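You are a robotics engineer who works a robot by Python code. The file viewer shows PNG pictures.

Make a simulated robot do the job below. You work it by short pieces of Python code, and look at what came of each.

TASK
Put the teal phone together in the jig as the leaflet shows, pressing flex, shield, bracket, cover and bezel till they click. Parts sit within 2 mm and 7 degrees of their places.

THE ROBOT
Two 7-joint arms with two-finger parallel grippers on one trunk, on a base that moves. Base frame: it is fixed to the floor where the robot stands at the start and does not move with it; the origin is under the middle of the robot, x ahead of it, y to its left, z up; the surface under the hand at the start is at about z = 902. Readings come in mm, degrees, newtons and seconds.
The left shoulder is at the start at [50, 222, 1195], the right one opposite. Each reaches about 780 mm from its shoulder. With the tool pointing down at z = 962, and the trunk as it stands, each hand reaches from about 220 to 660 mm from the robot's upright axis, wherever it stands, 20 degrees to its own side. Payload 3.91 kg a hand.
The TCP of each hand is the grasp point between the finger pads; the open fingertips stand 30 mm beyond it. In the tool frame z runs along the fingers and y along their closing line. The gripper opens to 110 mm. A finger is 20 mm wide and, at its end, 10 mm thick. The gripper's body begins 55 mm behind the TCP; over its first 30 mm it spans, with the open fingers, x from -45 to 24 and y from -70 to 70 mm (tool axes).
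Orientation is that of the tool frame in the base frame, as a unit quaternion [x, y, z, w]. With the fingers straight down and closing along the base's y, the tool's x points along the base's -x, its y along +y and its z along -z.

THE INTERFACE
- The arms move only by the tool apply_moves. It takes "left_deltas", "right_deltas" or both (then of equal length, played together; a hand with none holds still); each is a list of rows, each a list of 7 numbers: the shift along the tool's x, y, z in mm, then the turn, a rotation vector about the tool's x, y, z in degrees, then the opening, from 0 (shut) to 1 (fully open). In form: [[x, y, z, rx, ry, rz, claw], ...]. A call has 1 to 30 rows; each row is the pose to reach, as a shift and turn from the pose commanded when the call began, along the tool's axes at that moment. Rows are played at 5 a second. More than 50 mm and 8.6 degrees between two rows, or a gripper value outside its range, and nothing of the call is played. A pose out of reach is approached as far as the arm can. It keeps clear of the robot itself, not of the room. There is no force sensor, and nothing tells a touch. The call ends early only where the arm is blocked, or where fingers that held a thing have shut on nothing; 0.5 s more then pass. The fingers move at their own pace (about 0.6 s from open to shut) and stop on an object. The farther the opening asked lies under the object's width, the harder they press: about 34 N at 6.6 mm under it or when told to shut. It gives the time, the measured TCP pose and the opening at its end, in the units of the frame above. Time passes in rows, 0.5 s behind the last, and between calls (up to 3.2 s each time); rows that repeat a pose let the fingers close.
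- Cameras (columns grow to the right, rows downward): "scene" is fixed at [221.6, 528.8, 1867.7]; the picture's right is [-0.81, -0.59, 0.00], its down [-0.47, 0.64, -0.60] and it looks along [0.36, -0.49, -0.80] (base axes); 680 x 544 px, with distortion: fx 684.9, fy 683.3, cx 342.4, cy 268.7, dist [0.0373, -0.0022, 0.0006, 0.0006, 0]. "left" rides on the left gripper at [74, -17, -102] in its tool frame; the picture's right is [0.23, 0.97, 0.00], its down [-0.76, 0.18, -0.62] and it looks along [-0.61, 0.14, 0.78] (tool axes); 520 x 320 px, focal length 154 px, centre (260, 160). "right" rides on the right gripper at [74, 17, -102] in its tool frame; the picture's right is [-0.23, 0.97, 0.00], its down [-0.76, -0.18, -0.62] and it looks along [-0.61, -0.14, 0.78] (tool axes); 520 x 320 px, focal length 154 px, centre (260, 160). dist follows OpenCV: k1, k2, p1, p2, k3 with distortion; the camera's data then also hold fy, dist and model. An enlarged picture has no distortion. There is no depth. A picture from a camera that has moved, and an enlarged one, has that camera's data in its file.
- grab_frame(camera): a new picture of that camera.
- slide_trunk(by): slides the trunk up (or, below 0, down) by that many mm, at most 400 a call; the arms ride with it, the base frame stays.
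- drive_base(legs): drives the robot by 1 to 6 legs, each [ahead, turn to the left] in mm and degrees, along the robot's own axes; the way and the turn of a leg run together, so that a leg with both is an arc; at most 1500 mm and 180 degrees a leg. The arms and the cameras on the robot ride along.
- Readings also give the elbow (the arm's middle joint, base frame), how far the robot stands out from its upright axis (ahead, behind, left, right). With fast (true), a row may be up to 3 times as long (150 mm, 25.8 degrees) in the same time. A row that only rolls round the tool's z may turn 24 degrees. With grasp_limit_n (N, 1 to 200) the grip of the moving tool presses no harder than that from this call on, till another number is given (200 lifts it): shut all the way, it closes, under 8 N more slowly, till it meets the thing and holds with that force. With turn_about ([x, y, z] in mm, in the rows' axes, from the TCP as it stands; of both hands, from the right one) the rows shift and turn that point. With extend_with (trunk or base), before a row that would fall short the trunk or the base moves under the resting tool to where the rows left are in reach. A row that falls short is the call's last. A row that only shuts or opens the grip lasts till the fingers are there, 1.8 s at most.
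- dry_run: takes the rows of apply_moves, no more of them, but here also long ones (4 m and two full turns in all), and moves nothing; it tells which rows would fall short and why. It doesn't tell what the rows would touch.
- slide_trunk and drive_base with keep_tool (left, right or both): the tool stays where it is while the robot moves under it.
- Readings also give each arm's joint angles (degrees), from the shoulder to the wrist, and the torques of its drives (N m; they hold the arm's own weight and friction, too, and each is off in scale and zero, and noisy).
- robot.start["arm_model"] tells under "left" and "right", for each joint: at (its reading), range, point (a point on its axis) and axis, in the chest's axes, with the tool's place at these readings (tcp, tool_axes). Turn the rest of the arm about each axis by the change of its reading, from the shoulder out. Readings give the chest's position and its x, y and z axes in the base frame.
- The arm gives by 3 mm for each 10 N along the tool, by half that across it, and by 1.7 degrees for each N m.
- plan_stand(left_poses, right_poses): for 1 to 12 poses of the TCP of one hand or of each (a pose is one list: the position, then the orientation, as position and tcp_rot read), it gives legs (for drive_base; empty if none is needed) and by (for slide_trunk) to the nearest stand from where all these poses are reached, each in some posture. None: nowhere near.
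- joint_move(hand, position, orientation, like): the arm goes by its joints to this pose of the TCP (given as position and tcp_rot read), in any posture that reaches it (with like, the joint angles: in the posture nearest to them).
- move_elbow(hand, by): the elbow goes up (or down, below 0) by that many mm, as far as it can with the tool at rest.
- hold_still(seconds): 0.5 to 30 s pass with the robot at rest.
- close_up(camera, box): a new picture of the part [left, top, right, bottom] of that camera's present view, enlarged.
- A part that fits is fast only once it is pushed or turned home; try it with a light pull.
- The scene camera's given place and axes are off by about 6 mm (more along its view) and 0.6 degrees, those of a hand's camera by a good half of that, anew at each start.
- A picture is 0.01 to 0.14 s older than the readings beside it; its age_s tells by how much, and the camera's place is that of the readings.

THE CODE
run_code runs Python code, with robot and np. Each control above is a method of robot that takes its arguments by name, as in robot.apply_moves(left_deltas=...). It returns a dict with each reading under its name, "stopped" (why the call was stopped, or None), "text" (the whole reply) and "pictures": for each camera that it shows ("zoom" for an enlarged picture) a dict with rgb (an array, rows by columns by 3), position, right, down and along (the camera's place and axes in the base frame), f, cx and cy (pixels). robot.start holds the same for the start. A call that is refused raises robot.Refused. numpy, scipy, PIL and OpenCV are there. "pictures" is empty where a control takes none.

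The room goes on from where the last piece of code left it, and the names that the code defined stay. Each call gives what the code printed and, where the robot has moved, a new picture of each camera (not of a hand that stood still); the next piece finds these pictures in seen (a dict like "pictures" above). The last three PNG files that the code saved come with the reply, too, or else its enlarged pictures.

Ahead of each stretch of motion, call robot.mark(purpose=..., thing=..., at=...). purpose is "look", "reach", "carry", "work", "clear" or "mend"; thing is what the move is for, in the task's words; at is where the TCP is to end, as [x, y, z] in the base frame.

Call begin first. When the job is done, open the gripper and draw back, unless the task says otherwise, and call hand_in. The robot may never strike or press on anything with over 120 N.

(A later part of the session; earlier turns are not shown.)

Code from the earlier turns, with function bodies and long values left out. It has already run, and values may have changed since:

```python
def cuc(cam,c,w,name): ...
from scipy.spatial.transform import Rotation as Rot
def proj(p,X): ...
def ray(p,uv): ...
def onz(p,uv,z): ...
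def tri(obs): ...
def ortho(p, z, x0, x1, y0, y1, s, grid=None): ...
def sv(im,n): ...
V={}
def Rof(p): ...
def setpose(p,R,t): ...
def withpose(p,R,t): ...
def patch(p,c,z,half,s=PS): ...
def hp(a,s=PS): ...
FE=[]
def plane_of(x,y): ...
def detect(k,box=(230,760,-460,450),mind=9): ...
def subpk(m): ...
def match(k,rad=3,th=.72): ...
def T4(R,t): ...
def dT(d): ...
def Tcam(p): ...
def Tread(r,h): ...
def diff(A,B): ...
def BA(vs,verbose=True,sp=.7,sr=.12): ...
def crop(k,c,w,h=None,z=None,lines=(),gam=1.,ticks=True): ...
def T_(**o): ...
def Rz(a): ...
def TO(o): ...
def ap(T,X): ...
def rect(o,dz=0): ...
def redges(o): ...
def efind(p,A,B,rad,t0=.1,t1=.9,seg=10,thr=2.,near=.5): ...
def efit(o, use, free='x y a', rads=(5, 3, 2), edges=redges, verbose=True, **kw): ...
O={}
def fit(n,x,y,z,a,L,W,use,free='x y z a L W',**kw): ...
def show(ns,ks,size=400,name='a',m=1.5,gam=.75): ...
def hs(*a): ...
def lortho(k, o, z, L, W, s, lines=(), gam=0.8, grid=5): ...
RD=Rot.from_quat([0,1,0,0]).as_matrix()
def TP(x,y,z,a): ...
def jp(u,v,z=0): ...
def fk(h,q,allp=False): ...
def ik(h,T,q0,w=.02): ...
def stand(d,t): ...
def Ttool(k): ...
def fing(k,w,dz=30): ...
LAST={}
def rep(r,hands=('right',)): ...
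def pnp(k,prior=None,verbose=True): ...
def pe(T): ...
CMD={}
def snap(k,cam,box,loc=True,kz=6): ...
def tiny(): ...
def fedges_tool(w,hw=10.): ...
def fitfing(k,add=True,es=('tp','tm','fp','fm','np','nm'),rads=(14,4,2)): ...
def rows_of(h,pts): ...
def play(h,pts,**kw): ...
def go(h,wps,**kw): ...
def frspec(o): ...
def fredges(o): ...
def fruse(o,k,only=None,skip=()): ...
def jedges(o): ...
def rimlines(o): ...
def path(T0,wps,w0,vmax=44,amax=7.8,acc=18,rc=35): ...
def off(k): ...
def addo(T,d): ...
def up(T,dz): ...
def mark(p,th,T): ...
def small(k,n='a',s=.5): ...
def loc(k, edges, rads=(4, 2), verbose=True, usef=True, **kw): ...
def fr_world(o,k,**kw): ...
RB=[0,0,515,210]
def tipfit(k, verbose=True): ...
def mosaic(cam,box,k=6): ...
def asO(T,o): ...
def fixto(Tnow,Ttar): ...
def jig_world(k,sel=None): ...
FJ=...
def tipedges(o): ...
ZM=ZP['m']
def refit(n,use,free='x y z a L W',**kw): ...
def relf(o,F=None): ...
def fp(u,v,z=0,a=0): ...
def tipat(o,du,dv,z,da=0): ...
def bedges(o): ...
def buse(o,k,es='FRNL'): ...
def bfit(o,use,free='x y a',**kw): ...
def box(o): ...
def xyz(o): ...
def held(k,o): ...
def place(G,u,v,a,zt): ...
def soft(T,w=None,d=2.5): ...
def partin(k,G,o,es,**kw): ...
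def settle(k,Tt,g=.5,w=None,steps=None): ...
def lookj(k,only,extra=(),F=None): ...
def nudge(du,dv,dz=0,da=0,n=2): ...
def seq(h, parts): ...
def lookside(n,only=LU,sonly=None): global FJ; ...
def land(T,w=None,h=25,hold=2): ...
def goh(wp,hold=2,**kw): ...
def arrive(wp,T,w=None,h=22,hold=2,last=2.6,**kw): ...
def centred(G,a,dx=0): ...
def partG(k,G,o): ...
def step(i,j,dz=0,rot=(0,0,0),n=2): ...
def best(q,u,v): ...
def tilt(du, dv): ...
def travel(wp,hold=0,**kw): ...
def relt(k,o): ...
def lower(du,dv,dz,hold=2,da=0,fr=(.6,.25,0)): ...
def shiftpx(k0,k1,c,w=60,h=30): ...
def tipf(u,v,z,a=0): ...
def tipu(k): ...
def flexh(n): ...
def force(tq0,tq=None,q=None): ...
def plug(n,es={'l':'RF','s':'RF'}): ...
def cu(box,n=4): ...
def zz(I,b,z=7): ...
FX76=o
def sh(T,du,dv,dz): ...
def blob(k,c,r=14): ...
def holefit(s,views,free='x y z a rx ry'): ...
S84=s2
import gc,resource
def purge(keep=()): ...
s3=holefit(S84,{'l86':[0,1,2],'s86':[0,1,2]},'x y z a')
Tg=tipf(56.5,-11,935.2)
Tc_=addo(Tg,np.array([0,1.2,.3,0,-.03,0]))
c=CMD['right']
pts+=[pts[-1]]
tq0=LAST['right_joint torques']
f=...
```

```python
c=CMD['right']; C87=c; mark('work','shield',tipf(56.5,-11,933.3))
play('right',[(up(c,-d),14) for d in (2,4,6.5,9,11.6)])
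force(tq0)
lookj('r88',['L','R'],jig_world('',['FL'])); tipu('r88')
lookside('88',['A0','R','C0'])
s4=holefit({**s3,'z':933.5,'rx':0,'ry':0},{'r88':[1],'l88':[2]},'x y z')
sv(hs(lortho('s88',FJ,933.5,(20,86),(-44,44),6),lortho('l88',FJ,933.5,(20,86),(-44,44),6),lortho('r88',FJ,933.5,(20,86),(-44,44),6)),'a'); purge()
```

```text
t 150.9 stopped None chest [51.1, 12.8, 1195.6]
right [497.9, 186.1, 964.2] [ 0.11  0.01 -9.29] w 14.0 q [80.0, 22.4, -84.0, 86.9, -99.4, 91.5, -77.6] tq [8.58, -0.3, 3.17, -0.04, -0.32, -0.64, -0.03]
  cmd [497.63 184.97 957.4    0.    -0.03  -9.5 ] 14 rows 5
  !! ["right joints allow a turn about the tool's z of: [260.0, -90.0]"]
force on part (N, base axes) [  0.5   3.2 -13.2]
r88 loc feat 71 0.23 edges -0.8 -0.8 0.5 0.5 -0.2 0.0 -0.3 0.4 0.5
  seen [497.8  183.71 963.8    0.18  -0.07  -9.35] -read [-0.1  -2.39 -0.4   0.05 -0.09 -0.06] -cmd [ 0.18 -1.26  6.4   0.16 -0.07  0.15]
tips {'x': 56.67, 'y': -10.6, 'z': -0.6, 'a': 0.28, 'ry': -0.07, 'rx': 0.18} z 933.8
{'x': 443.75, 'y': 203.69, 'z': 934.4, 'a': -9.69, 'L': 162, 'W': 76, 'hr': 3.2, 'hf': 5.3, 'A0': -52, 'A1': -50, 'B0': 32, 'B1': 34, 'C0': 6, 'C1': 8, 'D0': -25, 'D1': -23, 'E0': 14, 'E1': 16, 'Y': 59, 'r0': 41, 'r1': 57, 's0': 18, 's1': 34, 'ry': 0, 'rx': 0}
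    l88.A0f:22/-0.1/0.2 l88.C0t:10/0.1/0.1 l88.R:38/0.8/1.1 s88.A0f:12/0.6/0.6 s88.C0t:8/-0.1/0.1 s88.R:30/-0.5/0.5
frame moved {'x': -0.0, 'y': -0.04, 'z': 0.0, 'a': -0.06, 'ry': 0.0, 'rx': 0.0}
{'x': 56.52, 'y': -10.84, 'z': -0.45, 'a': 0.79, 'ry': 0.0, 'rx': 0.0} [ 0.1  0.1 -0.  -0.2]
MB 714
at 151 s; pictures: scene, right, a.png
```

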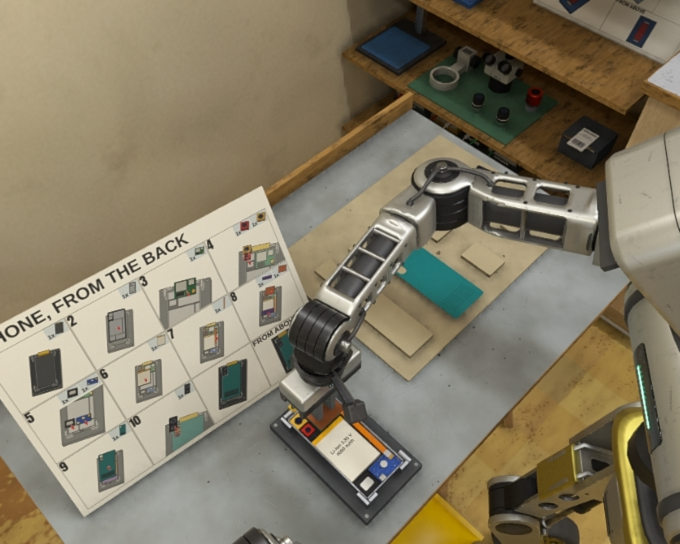

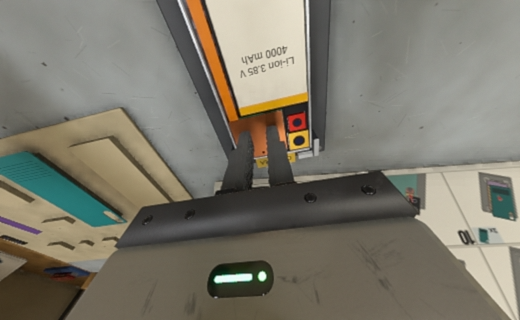

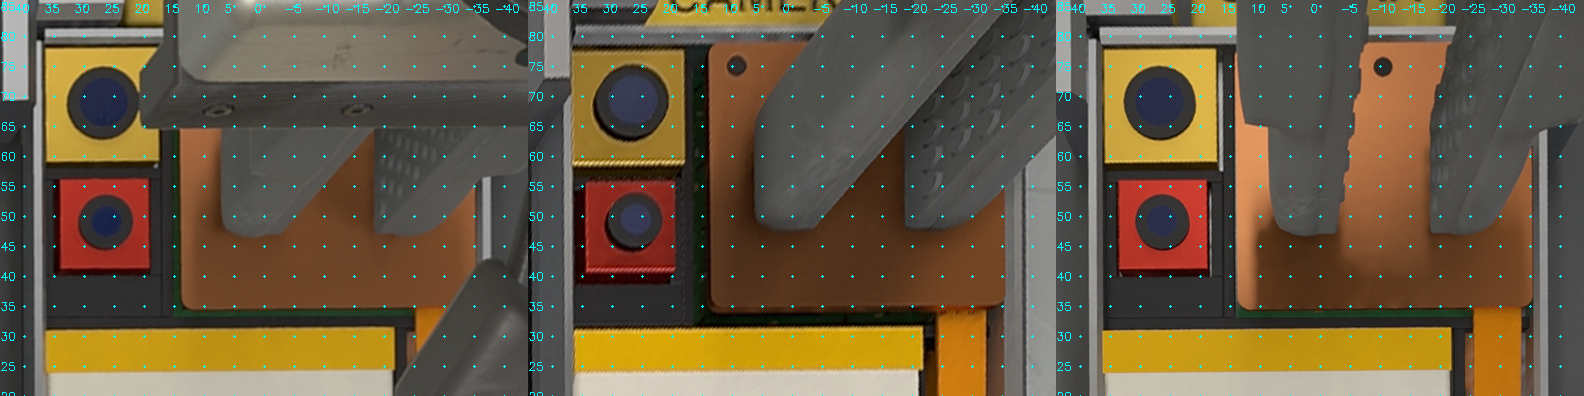

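```python
c=C87
play('right',[(up(c,-d),14) for d in (14,16.5,18.8)])
force(tq0)
lookj('r89',['L','R'],jig_world('',['FL'])); tipu('r89')
lookside('89',['A0','R','C0'])
s5=holefit(s4,{'r89':[1],'l89':[2]},'x y z')
sv(hs(lortho('s89',FJ,933.5,(20,86),(-44,44),6),lortho('l89',FJ,933.5,(20,86),(-44,44),6),lortho('r89',FJ,933.5,(20,86),(-44,44),6)),'a'); purge()
```

```text
t 151.8 stopped None chest [50.3, 12.0, 1194.7]
right [497.8, 186.0, 964.0] [ 0.35 -0.09 -9.29] w 14.0 q [79.9, 22.4, -84.1, 86.7, -99.6, 91.3, -77.7] tq [3.09, -0.58, -1.9, -0.57, -0.55, -1.29, -0.01]
  cmd [497.63 184.97 950.2    0.    -0.03  -9.5 ] 14 rows 3
  !! ["right joints allow a turn about the tool's z of: [260.0, -90.0]"]
force on part (N, base axes) [  1.1   5.3 -28.5]
r89 loc feat 64 0.19 edges -1.2 -1.2 0.4 0.4 -0.2 0.1 -0.2 0.4 0.5
  seen [497.76 183.65 963.54   0.32  -0.18  -9.33] -read [-0.04 -2.35 -0.46 -0.04 -0.08 -0.04] -cmd [ 0.13 -1.31 13.34  0.29 -0.2   0.17]
tips {'x': 56.71, 'y': -10.49, 'z': -0.86, 'a': 0.36, 'ry': -0.18, 'rx': 0.32} z 933.54
{'x': 443.71, 'y': 203.66, 'z': 934.4, 'a': -9.74, 'L': 162, 'W': 76, 'hr': 3.2, 'hf': 5.3, 'A0': -52, 'A1': -50, 'B0': 32, 'B1': 34, 'C0': 6, 'C1': 8, 'D0': -25, 'D1': -23, 'E0': 14, 'E1': 16, 'Y': 59, 'r0': 41, 'r1': 57, 's0': 18, 's1': 34, 'ry': 0, 'rx': 0}
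    l89.A0f:21/-0.1/0.1 l89.C0t:10/0.1/0.1 l89.R:38/1.0/1.2 s89.A0f:12/0.8/0.8 s89.C0t:8/0.0/0.1 s89.R:28/-0.4/0.5
frame moved {'x': -0.03, 'y': -0.03, 'z': 0.0, 'a': -0.05, 'ry': 0.0, 'rx': 0.0}
{'x': 56.59, 'y': -10.73, 'z': -0.56, 'a': 0.84, 'ry': 0.0, 'rx': 0.0} [ 0.1  0.1 -0.  -0.2]
MB 735
at 152 s; pictures: scene, a.png
```

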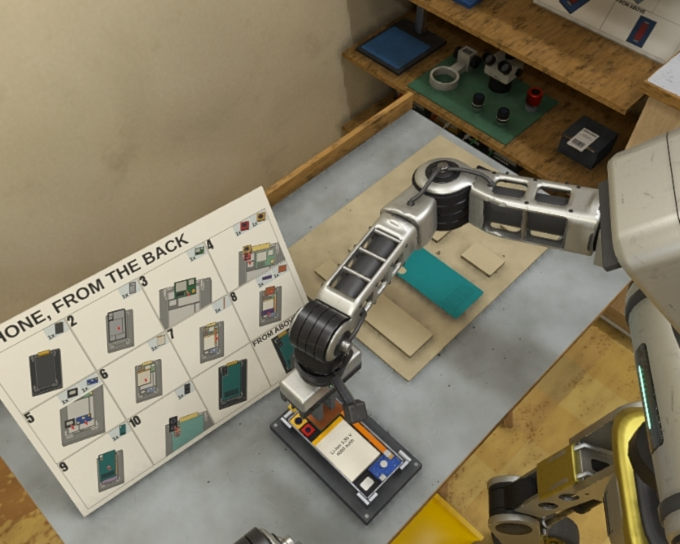

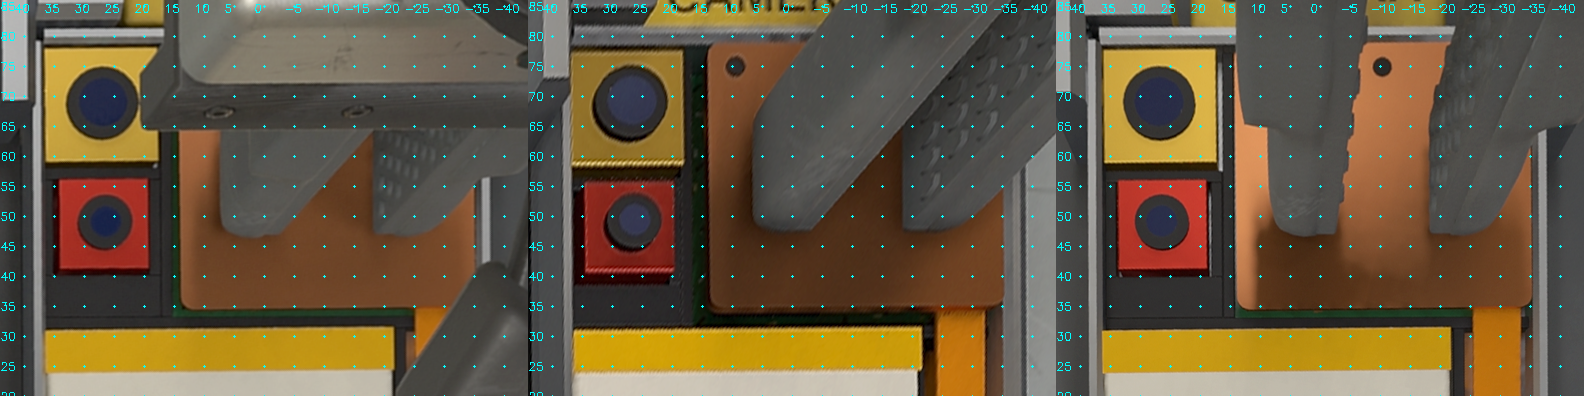

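```python
o=O['brk']; Tg=tipat(o,0,0,ZM); Tc_=addo(Tg,np.array([.1,.9,.3,0,-.1,0])); w=38
mark('reach','bracket',Tg); c=CMD['right']
pts=[(up(c,d),14) for d in (6,11,15)]+path(up(c,15),[(up(c,30),14),(TP(490,100,998,-9),22),(TP(505,-150,990,-1),w),(up(Tc_,32),w),(up(Tc_,14),w,16),(up(Tc_,7),w,7)],14); pts+=[pts[-1]]
t=robot.dry_run(right_deltas=rows_of('right',pts))['text']; print(t[:100]); assert t.startswith('every row')
play('right',pts)
snap('r90','right',RB)
o=bfit(O['brk'],{'r90':['N',('R',.6,.92),('L',.08,.4),'F']},'x y a'); relt('r90',o)
sv(crop('r90',xyz(o),800,640,z=1.2,lines=box(o),gam=.8),'a')
lookside('90')
s6=holefit(s5,{'l90':[0,1,2],'s90':[0,1,2]},'x y z a')
s7=efit(s6,{'l90':[('R',.1,.9),('F',.1,.9)],'s90':[('R',.1,.9),('F',.1,.9)]},'x y a z',rads=(3,2),edges=bedges,near=.9); print(relf(s7))
sv(hs(lortho('s90',FJ,933.9,(-86,86),(-44,44),5),lortho('l90',FJ,933.9,(-86,86),(-44,44),5)),'b'); purge()
```

```text
every row is in reach
t 156.4 stopped None chest [51.3, 13.3, 1195.7]
right [512.9, -331.1, 943.9] [ 0.11 -0.12  5.27] w 38.1 q [71.3, 112.2, -89.8, 112.2, -89.9, 71.2, -156.0] tq [1.56, 2.58, 6.52, -0.29, -0.1, -0.04, 0.05]
  cmd [ 514.51 -330.34  945.17   -0.01   -0.1     5.16] 38.0 rows 21
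  !! ["right joints allow a turn about the tool's z of: [320.0, -10.0]"]
r90 pnp n 34 med 0.23 inl 30
  seen [ 513.56 -331.62  944.55    0.12   -0.24    5.17] -read [ 0.66 -0.52  0.65  0.02 -0.12 -0.1 ] -cmd [-0.95 -1.28 -0.62  0.14 -0.13  0.01]
{'x': 514.4, 'y': -331.31, 'z': 908.68, 'a': 5.12, 'L': 69.96, 'W': 26.04, 'h': 0.72}
    r90.Nb:13/0.0/0.1 r90.R:13/-0.0/0.0 r90.Lb:13/-0.0/0.0 r90.F:10/0.1/0.1
tip rel part (z over mat) {'x': -0.74, 'y': -0.18, 'z': 6.68, 'a': 0.06, 'ry': -0.24, 'rx': 0.12}
{'x': 443.86, 'y': 203.9, 'z': 934.4, 'a': -9.45, 'L': 162, 'W': 76, 'hr': 3.2, 'hf': 5.3, 'A0': -52, 'A1': -50, 'B0': 32, 'B1': 34, 'C0': 6, 'C1': 8, 'D0': -25, 'D1': -23, 'E0': 14, 'E1': 16, 'Y': 59, 'r0': 41, 'r1': 57, 's0': 18, 's1': 34, 'ry': 0, 'rx': 0}
    l90.A0f:22/-0.5/0.5 l90.A1t:29/0.1/0.1 l90.C0t:10/0.1/0.1 l90.D0t:31/0.1/0.1 l90.R:40/1.3/1.3 s90.A0f:13/0.0/0.1 s90.A0bf:8/1.1/1.1 s90.A1t:20/-0.1/0.2 s90.C0t:8/-0.1/0.1 s90.C1f:8/1.2/1.2 s90.D0t:29/-0.2/0.2 s90.D1f:29/1.8/1.8 s90.R:40/-0.1/0.1
frame moved {'x': 0.11, 'y': 0.27, 'z': 0.0, 'a': 0.29, 'ry': 0.0, 'rx': 0.0}
{'x': 56.38, 'y': -11.21, 'z': -0.29, 'a': 0.55, 'ry': 0.0, 'rx': 0.0} [ 0.   0.  -0.1 -0.   0.1  0.  -0.   0.   0.1 -0.1 -0.   0.1]
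{'L': 44, 'W': 49, 'h': 0.7, 'x': 497.68, 'y': 183.9, 'z': 934.1, 'a': -9.13, 'ry': 0, 'rx': 0}
    l90.R:11/-0.0/0.0 l90.F:17/0.0/0.0 s90.R:13/0.0/0.0 s90.F:15/0.0/0.1
{'x': 56.37, 'y': -10.89, 'z': -0.3, 'a': 0.33, 'ry': 0.0, 'rx': 0.0}
MB 756
at 156 s; pictures: scene, right, a.png, b.png
```

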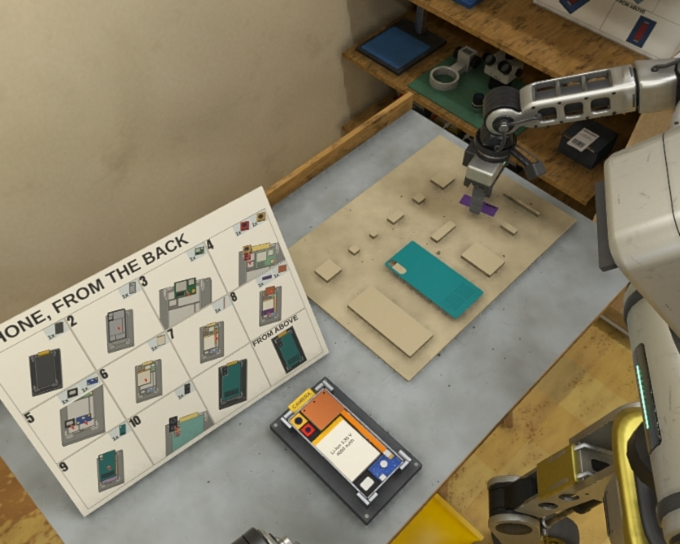

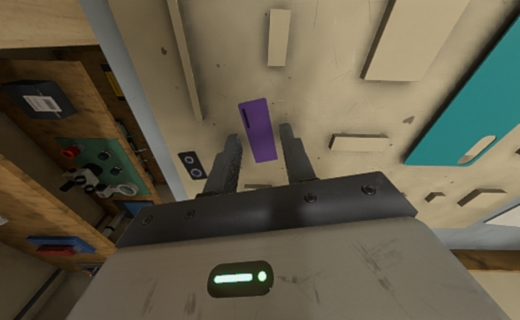

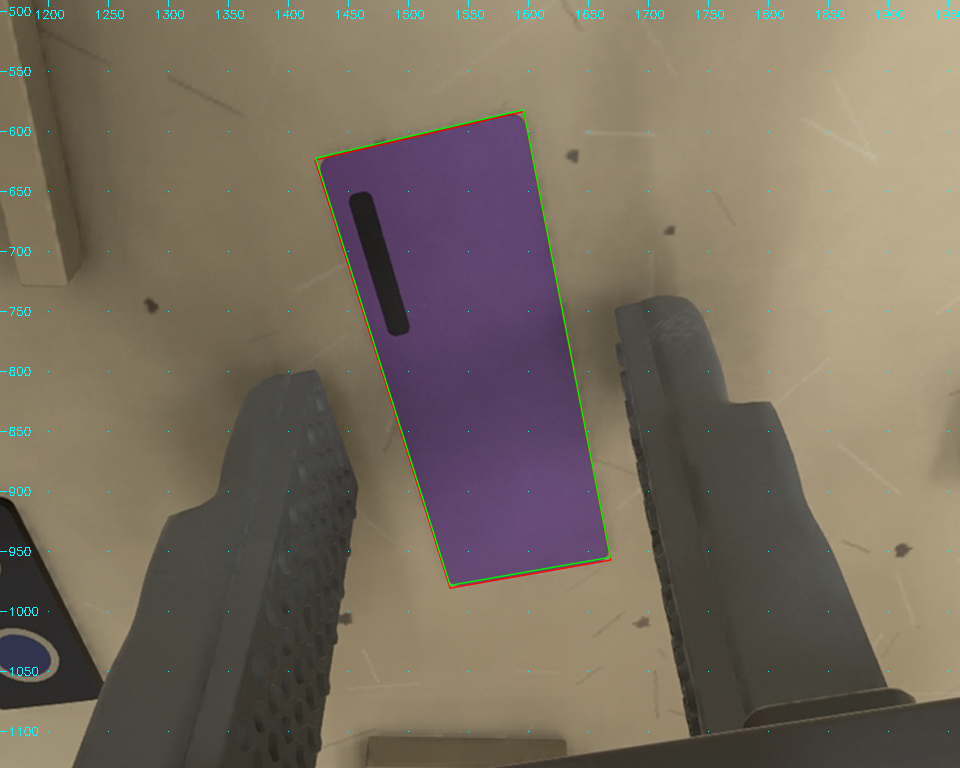

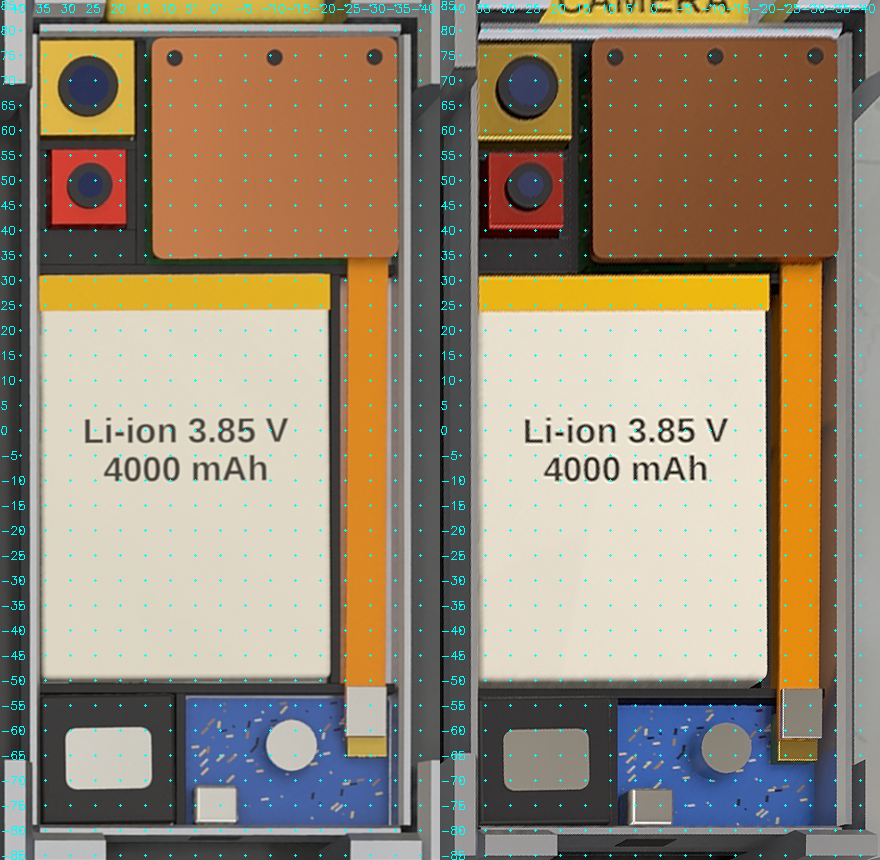

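```python
O['brk']={**o,'h':.8}; tq0=LAST['right_joint torques']
lower(0,0,-7.2)
snap('r91','right',RB); force(tq0)
o=bfit(O['brk'],{'r90':'FRNL','r91':['N',('R',.65,.92),('L',.08,.35),'F']},'x y a z'); relt('r91',o)
sv(crop('r91',xyz(o),800,640,z=1.2,lines=box(o),gam=.8),'a')
```

```text
t 157.5 stopped None chest [51.3, 13.4, 1195.7]
right [514.5, -330.5, 938.2] [ 0.11 -0.12  5.27] w 38.1 q [70.8, 111.7, -90.7, 111.8, -90.3, 69.9, -155.9] tq [1.4, 2.62, 6.31, -0.16, -0.11, 0.06, 0.01]
  cmd [ 514.51 -330.34  937.97   -0.01   -0.1     5.16] 38.0 rows 5
  !! ["right joints allow a turn about the tool's z of: [320.0, -10.0]"]
r91 pnp n 33 med 0.27 inl 31
  seen [ 514.01 -331.65  937.93    0.11   -0.25    5.14] -read [-0.49 -1.15 -0.27  0.02 -0.13 -0.13] -cmd [-0.5  -1.31 -0.04  0.14 -0.14 -0.02]
force on part (N, base axes) [-0.5  0.  -0.2]
{'x': 514.45, 'y': -331.3, 'z': 908.61, 'a': 5.15, 'L': 69.96, 'W': 26.04, 'h': 0.8}
    r90.F:10/0.1/0.1 r90.R:28/-0.0/0.0 r90.Nb:13/0.0/0.0 r90.Lb:28/-0.0/0.1 r91.Nb:14/0.0/0.0 r91.R:11/-0.1/0.1 r91.Lb:12/-0.0/0.0 r91.F:10/0.0/0.0
tip rel part (z over mat) {'x': -0.34, 'y': -0.25, 'z': 0.06, 'a': -0.0, 'ry': -0.25, 'rx': 0.11}
at 158 s; pictures: scene, right, a.png
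```

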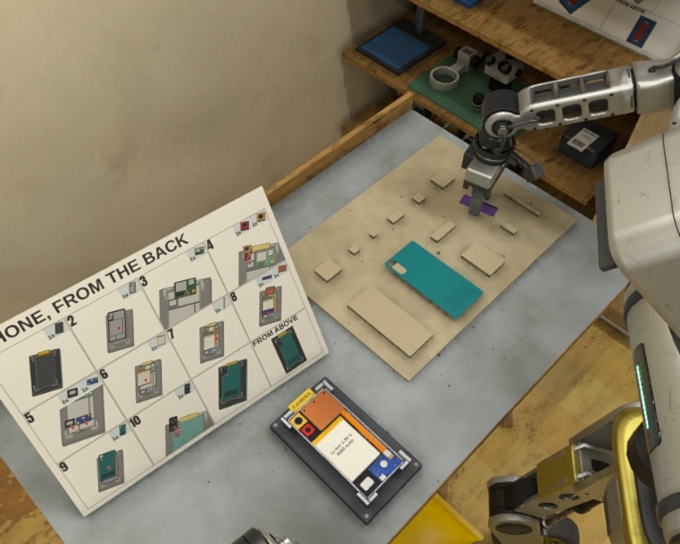

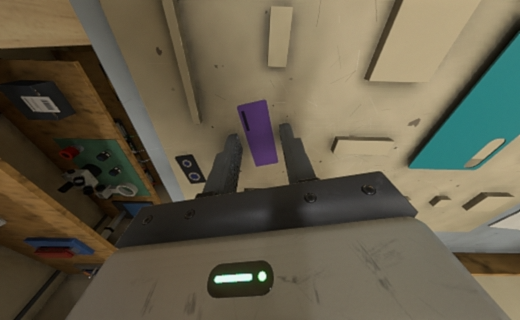

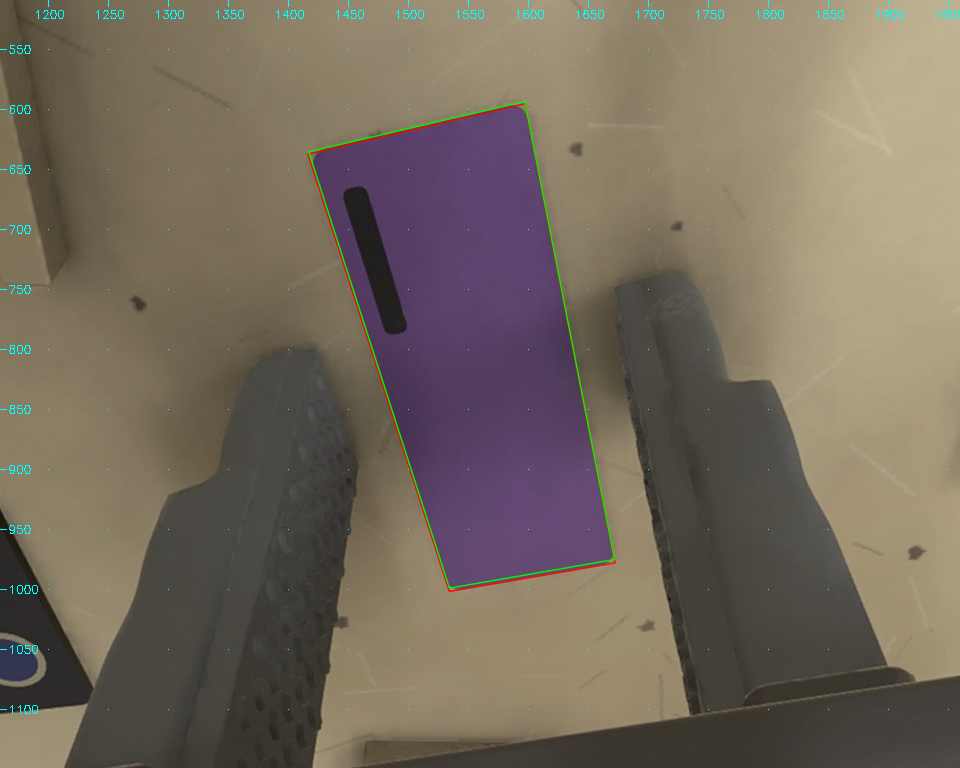

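```python
O['brk']=o
play('right',[(CMD['right'],0)],grasp_limit_n=6)
snap('r92','right',RB)
ES=['N',('R',.68,.92),('L',.08,.32),('R',.08,.3),'F']
o=bfit(O['brk'],{'r92':ES},'x y a z'); relt('r92',o); G=held('r92',o)
if abs(LAST['right_gripper_width']-25.5)<1:
    Tg=place(G,-65.5,0,-90,935); mark('carry','bracket',Tg); c=CMD['right']
    play('right',[(up(c,d),0) for d in (1.5,3.2,5)])
    snap('r93','right',RB)
    o1=bfit(asO(Ttool('r93')@G,o),{'r93':ES},'x y a z'); G1=held('r93',o1)
    shiftpx('r92','r93',(1475,730),40,75)
    sv(crop('r93',xyz(o1),800,640,z=1.2,lines=box(o1),gam=.8),'a')
else: sv(crop('r92',xyz(o),800,640,z=1.2,lines=box(o),gam=.8),'a')
purge()
```

```text
t 158.7 stopped None chest [51.3, 13.3, 1195.7]
right [514.5, -330.6, 938.2] [ 0.11 -0.12  5.27] w 25.3 q [70.8, 111.7, -90.7, 111.8, -90.3, 69.9, -155.9] tq [1.75, 2.88, 6.47, -0.12, -0.1, -0.02, 0.0]
  cmd [ 514.51 -330.34  937.97   -0.01   -0.1     5.16] 0 rows 1
  !! ["right joints allow a turn about the tool's z of: [320.0, -10.0]"]
r92 pnp n 36 med 0.23 inl 34
  seen [ 513.98 -331.74  937.92    0.11   -0.23    5.15] -read [-0.52 -1.14 -0.28  0.01 -0.11 -0.12] -cmd [-0.53 -1.4  -0.05  0.13 -0.12 -0.01]
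{'x': 514.46, 'y': -331.58, 'z': 908.86, 'a': 5.22, 'L': 69.96, 'W': 26.04, 'h': 0.8}
    r92.Nb:14/0.0/0.1 r92.R:10/-0.0/0.1 r92.Lb:10/-0.0/0.0 r92.R:7/0.0/0.0 r92.F:10/0.0/0.1
tip rel part (z over mat) {'x': -0.36, 'y': -0.06, 'z': 0.05, 'a': -0.08, 'ry': -0.23, 'rx': 0.11}
in tip frame {'x': 0.37, 'y': 0.06, 'z': 0.94, 'a': 0.07, 'ry': 0.23, 'rx': -0.1}
t 159.8 stopped None chest [51.3, 13.3, 1195.3]
right [514.4, -329.9, 941.4] [ 0.22 -0.24  5.27] w 25.3 q [72.9, 111.8, -91.2, 111.9, -90.4, 71.5, -155.9] tq [1.15, 2.56, 6.72, -0.1, -0.17, 0.02, -0.03]
  cmd [ 514.51 -330.34  942.97   -0.01   -0.1     5.16] 0 rows 3
  !! ["right joints allow a turn about the tool's z of: [320.0, -10.0]"]
r93 pnp n 40 med 0.26 inl 35
  seen [ 515.07 -331.    942.28    0.14   -0.25    5.14] -read [ 0.67 -1.1   0.88 -0.08 -0.02 -0.13] -cmd [ 0.56 -0.66 -0.69  0.16 -0.14 -0.02]
{'x': 515.54, 'y': -330.8, 'z': 913.25, 'a': 5.22, 'L': 69.96, 'W': 26.04, 'h': 0.8, 'ry': np.float64(-0.02), 'rx': np.float64(0.03)}
    r93.Nb:14/0.0/0.0 r93.R:10/-0.1/0.1 r93.Lb:10/-0.0/0.0 r93.R:7/0.0/0.1 r93.F:10/0.0/0.1
in tip frame {'x': 0.36, 'y': 0.08, 'z': 0.97, 'a': 0.08, 'ry': 0.23, 'rx': -0.1}
shift (row,col) None
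MB 791
at 160 s; pictures: scene, right, a.png
```

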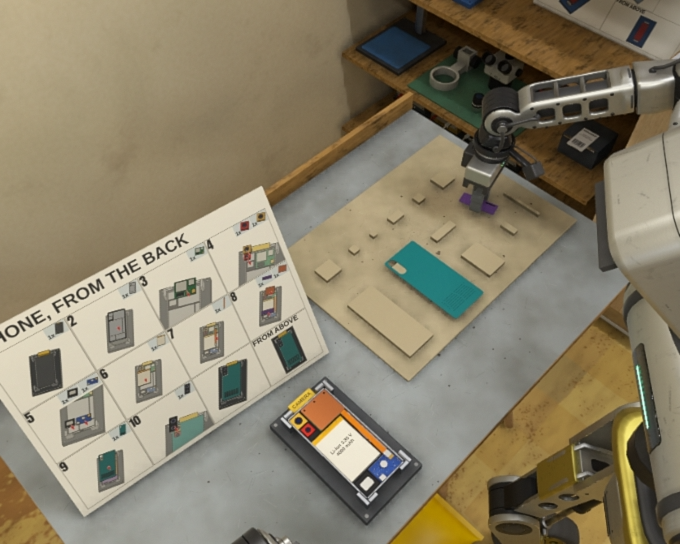

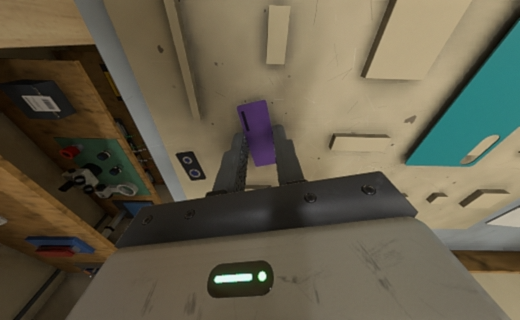

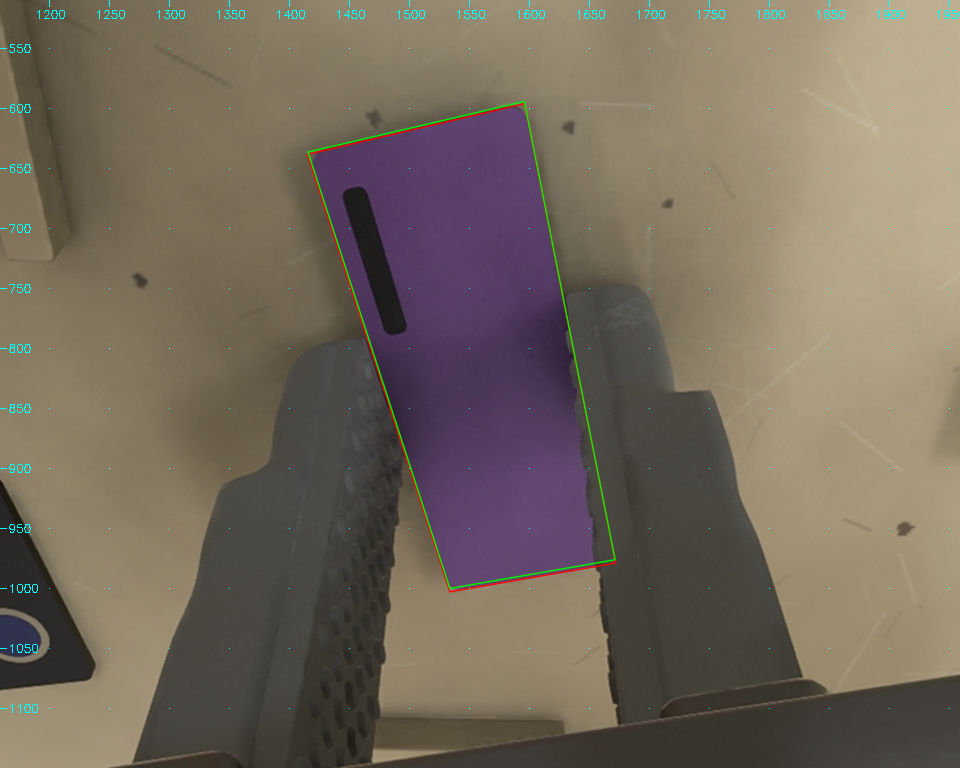

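```python
G=G1; o=o1; Tg=place(G,-65.4,0,-90,935); Tc_=addo(Tg,np.array([0,1.1,.3,0,0,0])); mark('carry','bracket',Tg); c=CMD['right']; print(pe(Tc_))
travel([(addo(c,np.array([-2,8,30,0,0,-4])),None),(TP(468,-130,990,-40),None),(TP(400,130,994,-88),None),(up(Tc_,20),None),(up(Tc_,11),None,14),(up(Tc_,5.5),None,6)],hold=1)
lookj('r94',['L','R'],jig_world('',['NL','FL','FR'])); q=partG('r94',G,o)
q2=bfit(q,{'r94':ES},'x y a z'); held('r94',q2)
sv(crop('r94',xyz(q),800,640,z=1.2,lines=box(q),gam=.8),'a')
```

```text
[379.33 216.11 965.3    0.     0.   -99.53]
t 163.8 stopped None chest [52.6, 13.2, 1195.4]
right [378.3, 216.7, 970.9] [  0.25  -0.06 -99.41] w 25.3 q [78.7, 12.0, -84.1, 98.1, -100.6, 95.1, 33.6] tq [11.99, 0.09, 7.09, 0.71, -0.21, -0.12, -0.01]
  cmd [379.33 216.11 970.8    0.     0.   -99.53] 0.0 rows 20
  !! ["right joints allow a turn about the tool's z of: [140.0, -200.0]"]
r94 loc feat 22 0.2 edges -0.2 -0.0 0.0 -0.1 0.3 0.1 -0.1 -0.0 0.1 0.4 0.1 -0.4 -0.3 0.1 0.1 -0.0 -0.2 -0.0 -0.2 0.1 -0.1 -0.1
  seen [378.59 216.25 970.57   0.12  -0.07 -99.42] -read [ 0.29 -0.45 -0.33  0.01  0.12 -0.01] -cmd [-0.74  0.14 -0.23 -0.09 -0.11  0.11]
part {'x': -66.27, 'y': 1.07, 'z': 7.14, 'a': -89.89, 'ry': 0.16, 'rx': 0.02} tip z 940.57
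{'x': 378.76, 'y': 216.01, 'z': 942.09, 'a': -99.35, 'L': 69.96, 'W': 26.04, 'h': 0.8, 'ry': np.float64(0.16), 'rx': np.float64(0.02)}
    r94.Nb:14/-0.0/0.1 r94.R:10/0.1/0.1 r94.Lb:10/0.0/0.1 r94.R:7/-0.9/1.0 r94.F:10/0.4/0.6
in tip frame {'x': 0.18, 'y': 0.15, 'z': 1.51, 'a': 0.07, 'ry': 0.23, 'rx': -0.1}
at 164 s; pictures: scene, right, a.png
```

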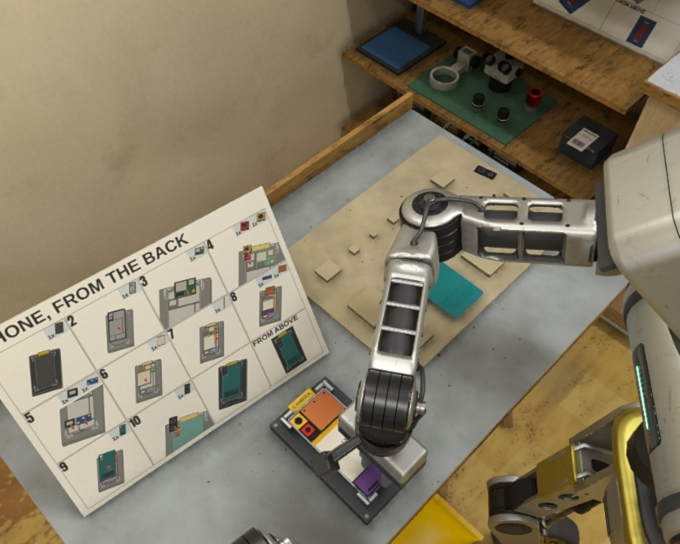

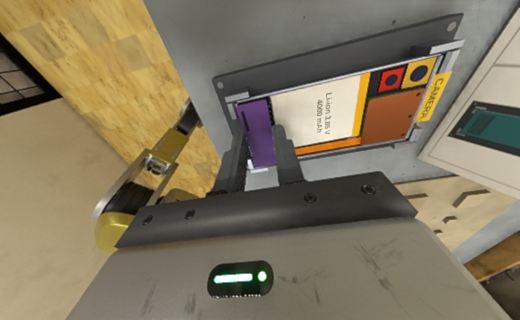

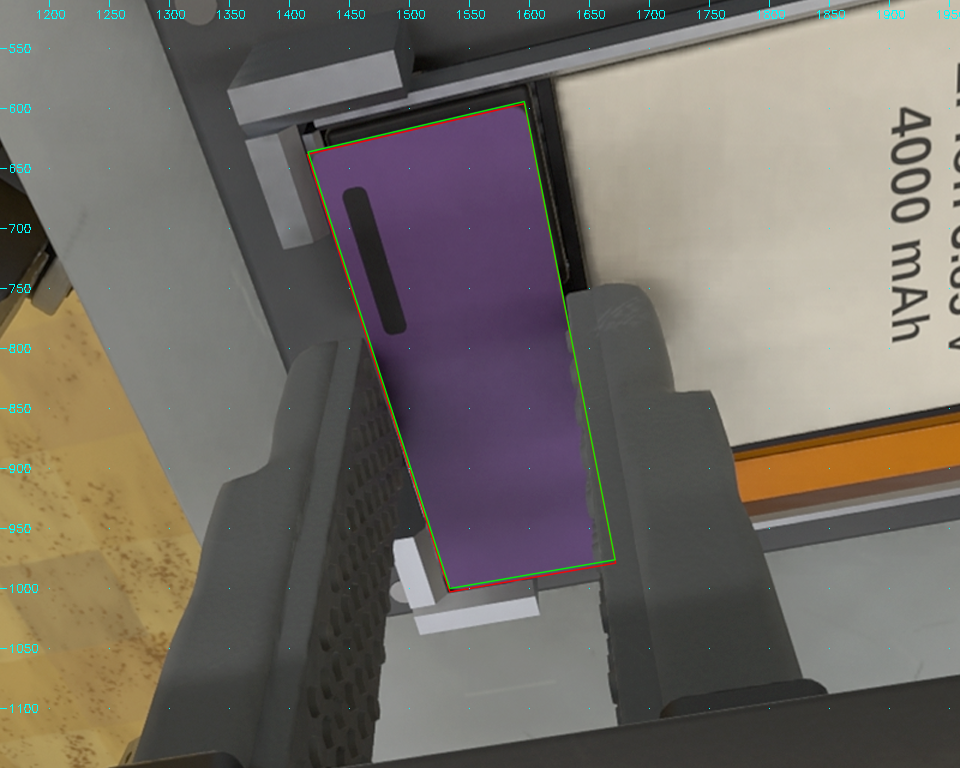

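```python
lower(.6,-.8,-5.4)
lookj('r95',['L','R'],jig_world('',['NL','FL','FR'])); q=partG('r95',G,o); best(q,-65.4,0)
sv(crop('r95',xyz(q),800,640,z=1.2,lines=box(q),gam=.8),'a'); purge()
```

```text
t 164.9 stopped None chest [52.6, 13.2, 1195.4]
right [378.9, 215.5, 965.6] [  0.25  -0.06 -99.41] w 25.3 q [78.2, 12.4, -84.5, 98.5, -101.2, 94.6, 33.5] tq [12.03, -0.26, 6.94, 0.67, -0.06, 0.02, 0.01]
  cmd [379.79 215.22 965.4    0.     0.   -99.53] 0.0 rows 5
  !! ["right joints allow a turn about the tool's z of: [140.0, -200.0]"]
r95 loc feat 19 0.14 edges -0.1 0.0 0.0 -0.2 0.3 0.0 -0.1 -0.0 -0.0 0.3 0.3 -0.3 -0.0 0.1 0.0 0.0 -0.1 -0.0 -0.2 -0.0 0.1 -0.1
  seen [379.04 214.38 965.69   0.17   0.02 -99.41] -read [ 0.14 -1.12  0.09  0.1   0.06 -0.  ] -cmd [-0.75 -0.85  0.29 -0.   -0.17  0.13]
part {'x': -65.49, 'y': -0.66, 'z': 2.26, 'a': -89.87, 'ry': 0.26, 'rx': 0.06} tip z 935.69
best steps [(0.66, 0, 0, [-65.49, -0.66]), (0.69, 1, 0, [-64.71, -0.04]), (0.71, 0, 1, [-66.11, 0.12])]
MB 814
at 165 s; pictures: scene, right, a.png
```

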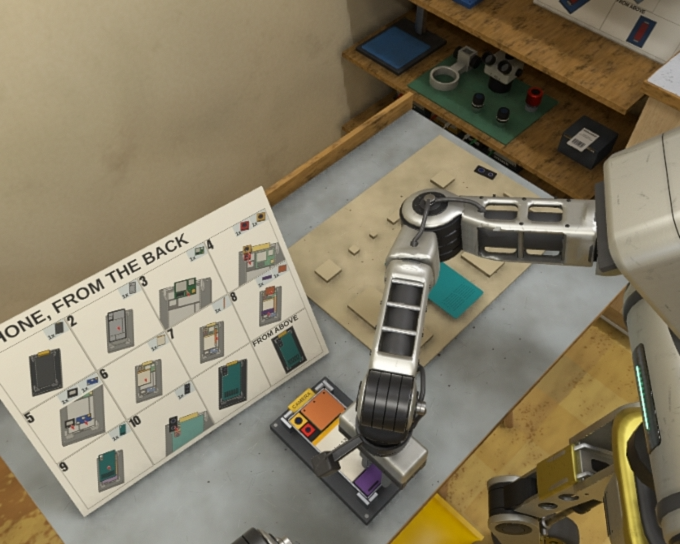

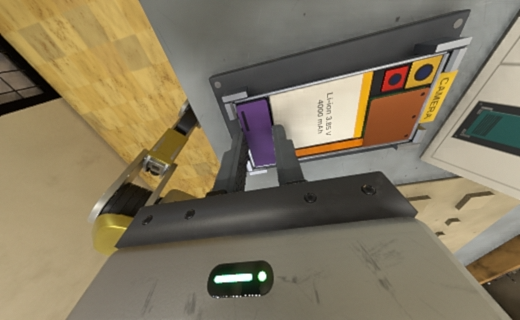

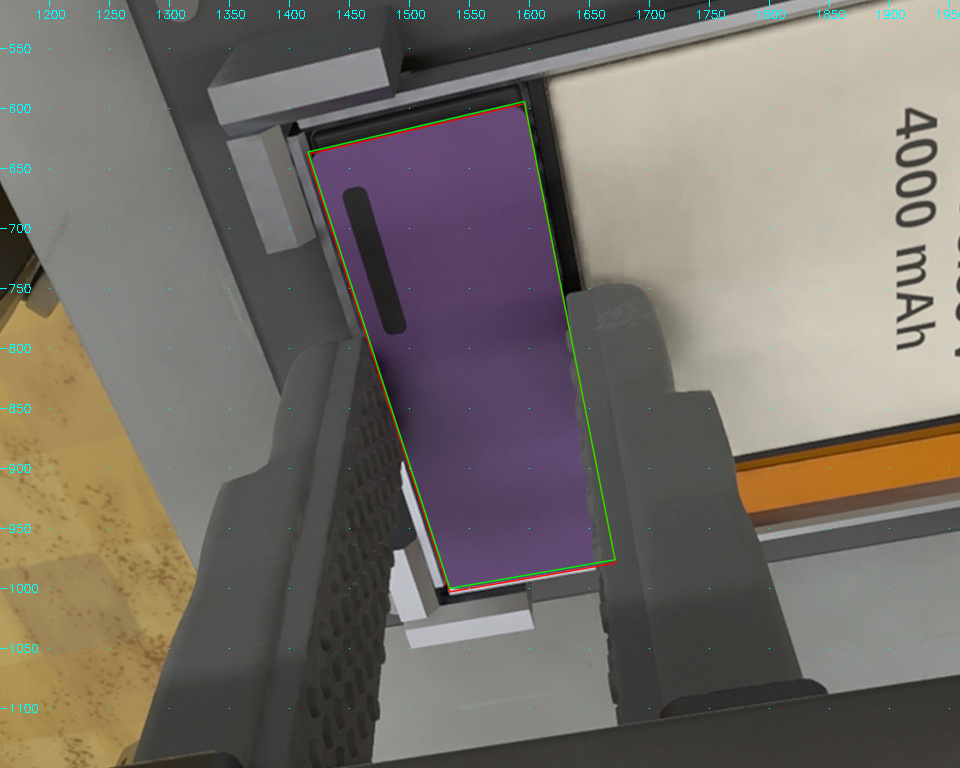

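```python
step(0,0,-.95,rot=tilt(0,.27),n=2)
lookj('r96',['L','R'],jig_world('',['NL','FL','FR'])); q=partG('r96',G,o); rq=relf(q)
if abs(rq['x']+65.3)<.7 and abs(rq['y'])<.9:
    play('right',[(CMD['right'],31)])
    lookj('r97',['L','R'],jig_world('',['NL','FL','FR'])); tipu('r97'); lookside('97',['R','D0','F'])
    b0={**q,'z':935.2,'rx':0,'ry':0}
    b1=efit(b0,{'r97':[('Nb',.12,.88),('R',.1,.9),('Lb',.08,.4),('F',.3,.88)],'l97':[('Nb',.12,.88),('L',.08,.4)],'s97':[('Nb',.12,.88),('L',.08,.4)]},'x y a z',rads=(5,3,2),edges=bedges,near=.9); print(relf(b1))
    sv(crop('r97',xyz(q),800,640,z=1.2,lines=box(b1),gam=.8),'a'); sv(crop('l97',xyz(b1),400,400,z=2,lines=box(b1),gam=.8),'b')
else: best(q,-65.4,0); tiny()
purge()
```

```text
t 165.4 stopped None chest [52.5, 13.0, 1195.4]
right [380.2, 215.7, 965.1] [ -0.2    0.47 -99.41] w 25.3 q [77.9, 12.7, -84.4, 98.4, -101.3, 94.1, 33.2] tq [11.35, 0.08, 6.82, 0.47, -0.14, -0.12, -0.05]
  cmd [379.79 215.22 964.45  -0.     0.53 -99.53] 0.0 rows 2
  !! ["right joints allow a turn about the tool's z of: [140.0, -200.0]"]
r96 loc feat 17 0.14 edges -0.1 0.0 0.0 -0.2 0.3 -0.0 -0.0 0.0 -0.2 0.3 0.2 -0.2 -0.0 0.1 -0.0 -0.0 -0.1 0.0 -0.2 0.0 0.1 -0.1
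  seen [379.91 214.71 964.21  -0.16   0.35 -99.42] -read [-0.29 -0.99 -0.89 -0.13 -0.02 -0.01] -cmd [ 0.13 -0.51 -0.24 -0.16  0.19  0.12]
part {'x': -64.85, 'y': -0.02, 'z': 0.78, 'a': -89.89, 'ry': 0.58, 'rx': -0.26} tip z 934.21
t 166.0 stopped None chest [52.6, 13.1, 1195.4]
right [380.3, 215.6, 965.1] [ -0.2    0.47 -99.41] w 31.8 q [77.9, 12.7, -84.4, 98.4, -101.3, 94.1, 33.2] tq [11.78, -0.13, 6.89, 0.74, -0.11, -0.1, 0.01]
  cmd [379.79 215.22 964.45  -0.     0.53 -99.53] 31 rows 1
  !! ["right joints allow a turn about the tool's z of: [140.0, -200.0]"]
r97 loc feat 17 0.15 edges 0.5 -0.0 0.0 -0.3 0.2 -0.2 -0.0 0.0 -0.3 0.2 0.4 -0.0 0.1 0.0 -0.1 0.1 0.0 0.2 -0.1 -0.0 0.3 0.1
  seen [379.97 214.66 964.14  -0.17   0.37 -99.41] -read [-0.33 -0.94 -0.96 -0.1  -0.01 -0.01] -cmd [ 0.19 -0.56 -0.31 -0.13  0.2   0.12]
tips {'x': -64.88, 'y': 0.32, 'z': -0.26, 'a': -89.96, 'ry': 0.37, 'rx': -0.17} z 934.14
{'x': 443.76, 'y': 203.6, 'z': 934.4, 'a': -9.48, 'L': 162, 'W': 76, 'hr': 3.2, 'hf': 5.3, 'A0': -52, 'A1': -50, 'B0': 32, 'B1': 34, 'C0': 6, 'C1': 8, 'D0': -25, 'D1': -23, 'E0': 14, 'E1': 16, 'Y': 59, 'r0': 41, 'r1': 57, 's0': 18, 's1': 34, 'ry': 0, 'rx': 0}
    l97.D0t:20/-0.2/0.2 l97.F:27/-0.5/0.5 l97.R:27/0.1/0.2 s97.D0t:25/0.4/0.9 s97.F:25/0.1/0.1 s97.R:25/-0.1/0.6
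frame moved {'x': -0.05, 'y': -0.31, 'z': 0.0, 'a': -0.03, 'ry': 0.0, 'rx': 0.0}
{'x': 379.64, 'y': 214.57, 'z': 936.12, 'a': -99.39, 'L': 69.96, 'W': 26.04, 'h': 0.8, 'ry': 0, 'rx': 0}
    r97.Nb:14/0.0/0.0 r97.R:30/0.1/0.1 r97.Lb:14/0.7/0.7 r97.F:8/-0.8/0.8 l97.Nb:9/-0.0/0.0 l97.L:13/-2.0/2.0 s97.Nb:8/-0.0/0.0 s97.L:9/1.4/1.4
{'x': -65.05, 'y': 0.26, 'z': 1.72, 'a': -89.91, 'ry': 0.0, 'rx': 0.0}
MB 846
at 166 s; pictures: scene, right, a.png, b.png
```

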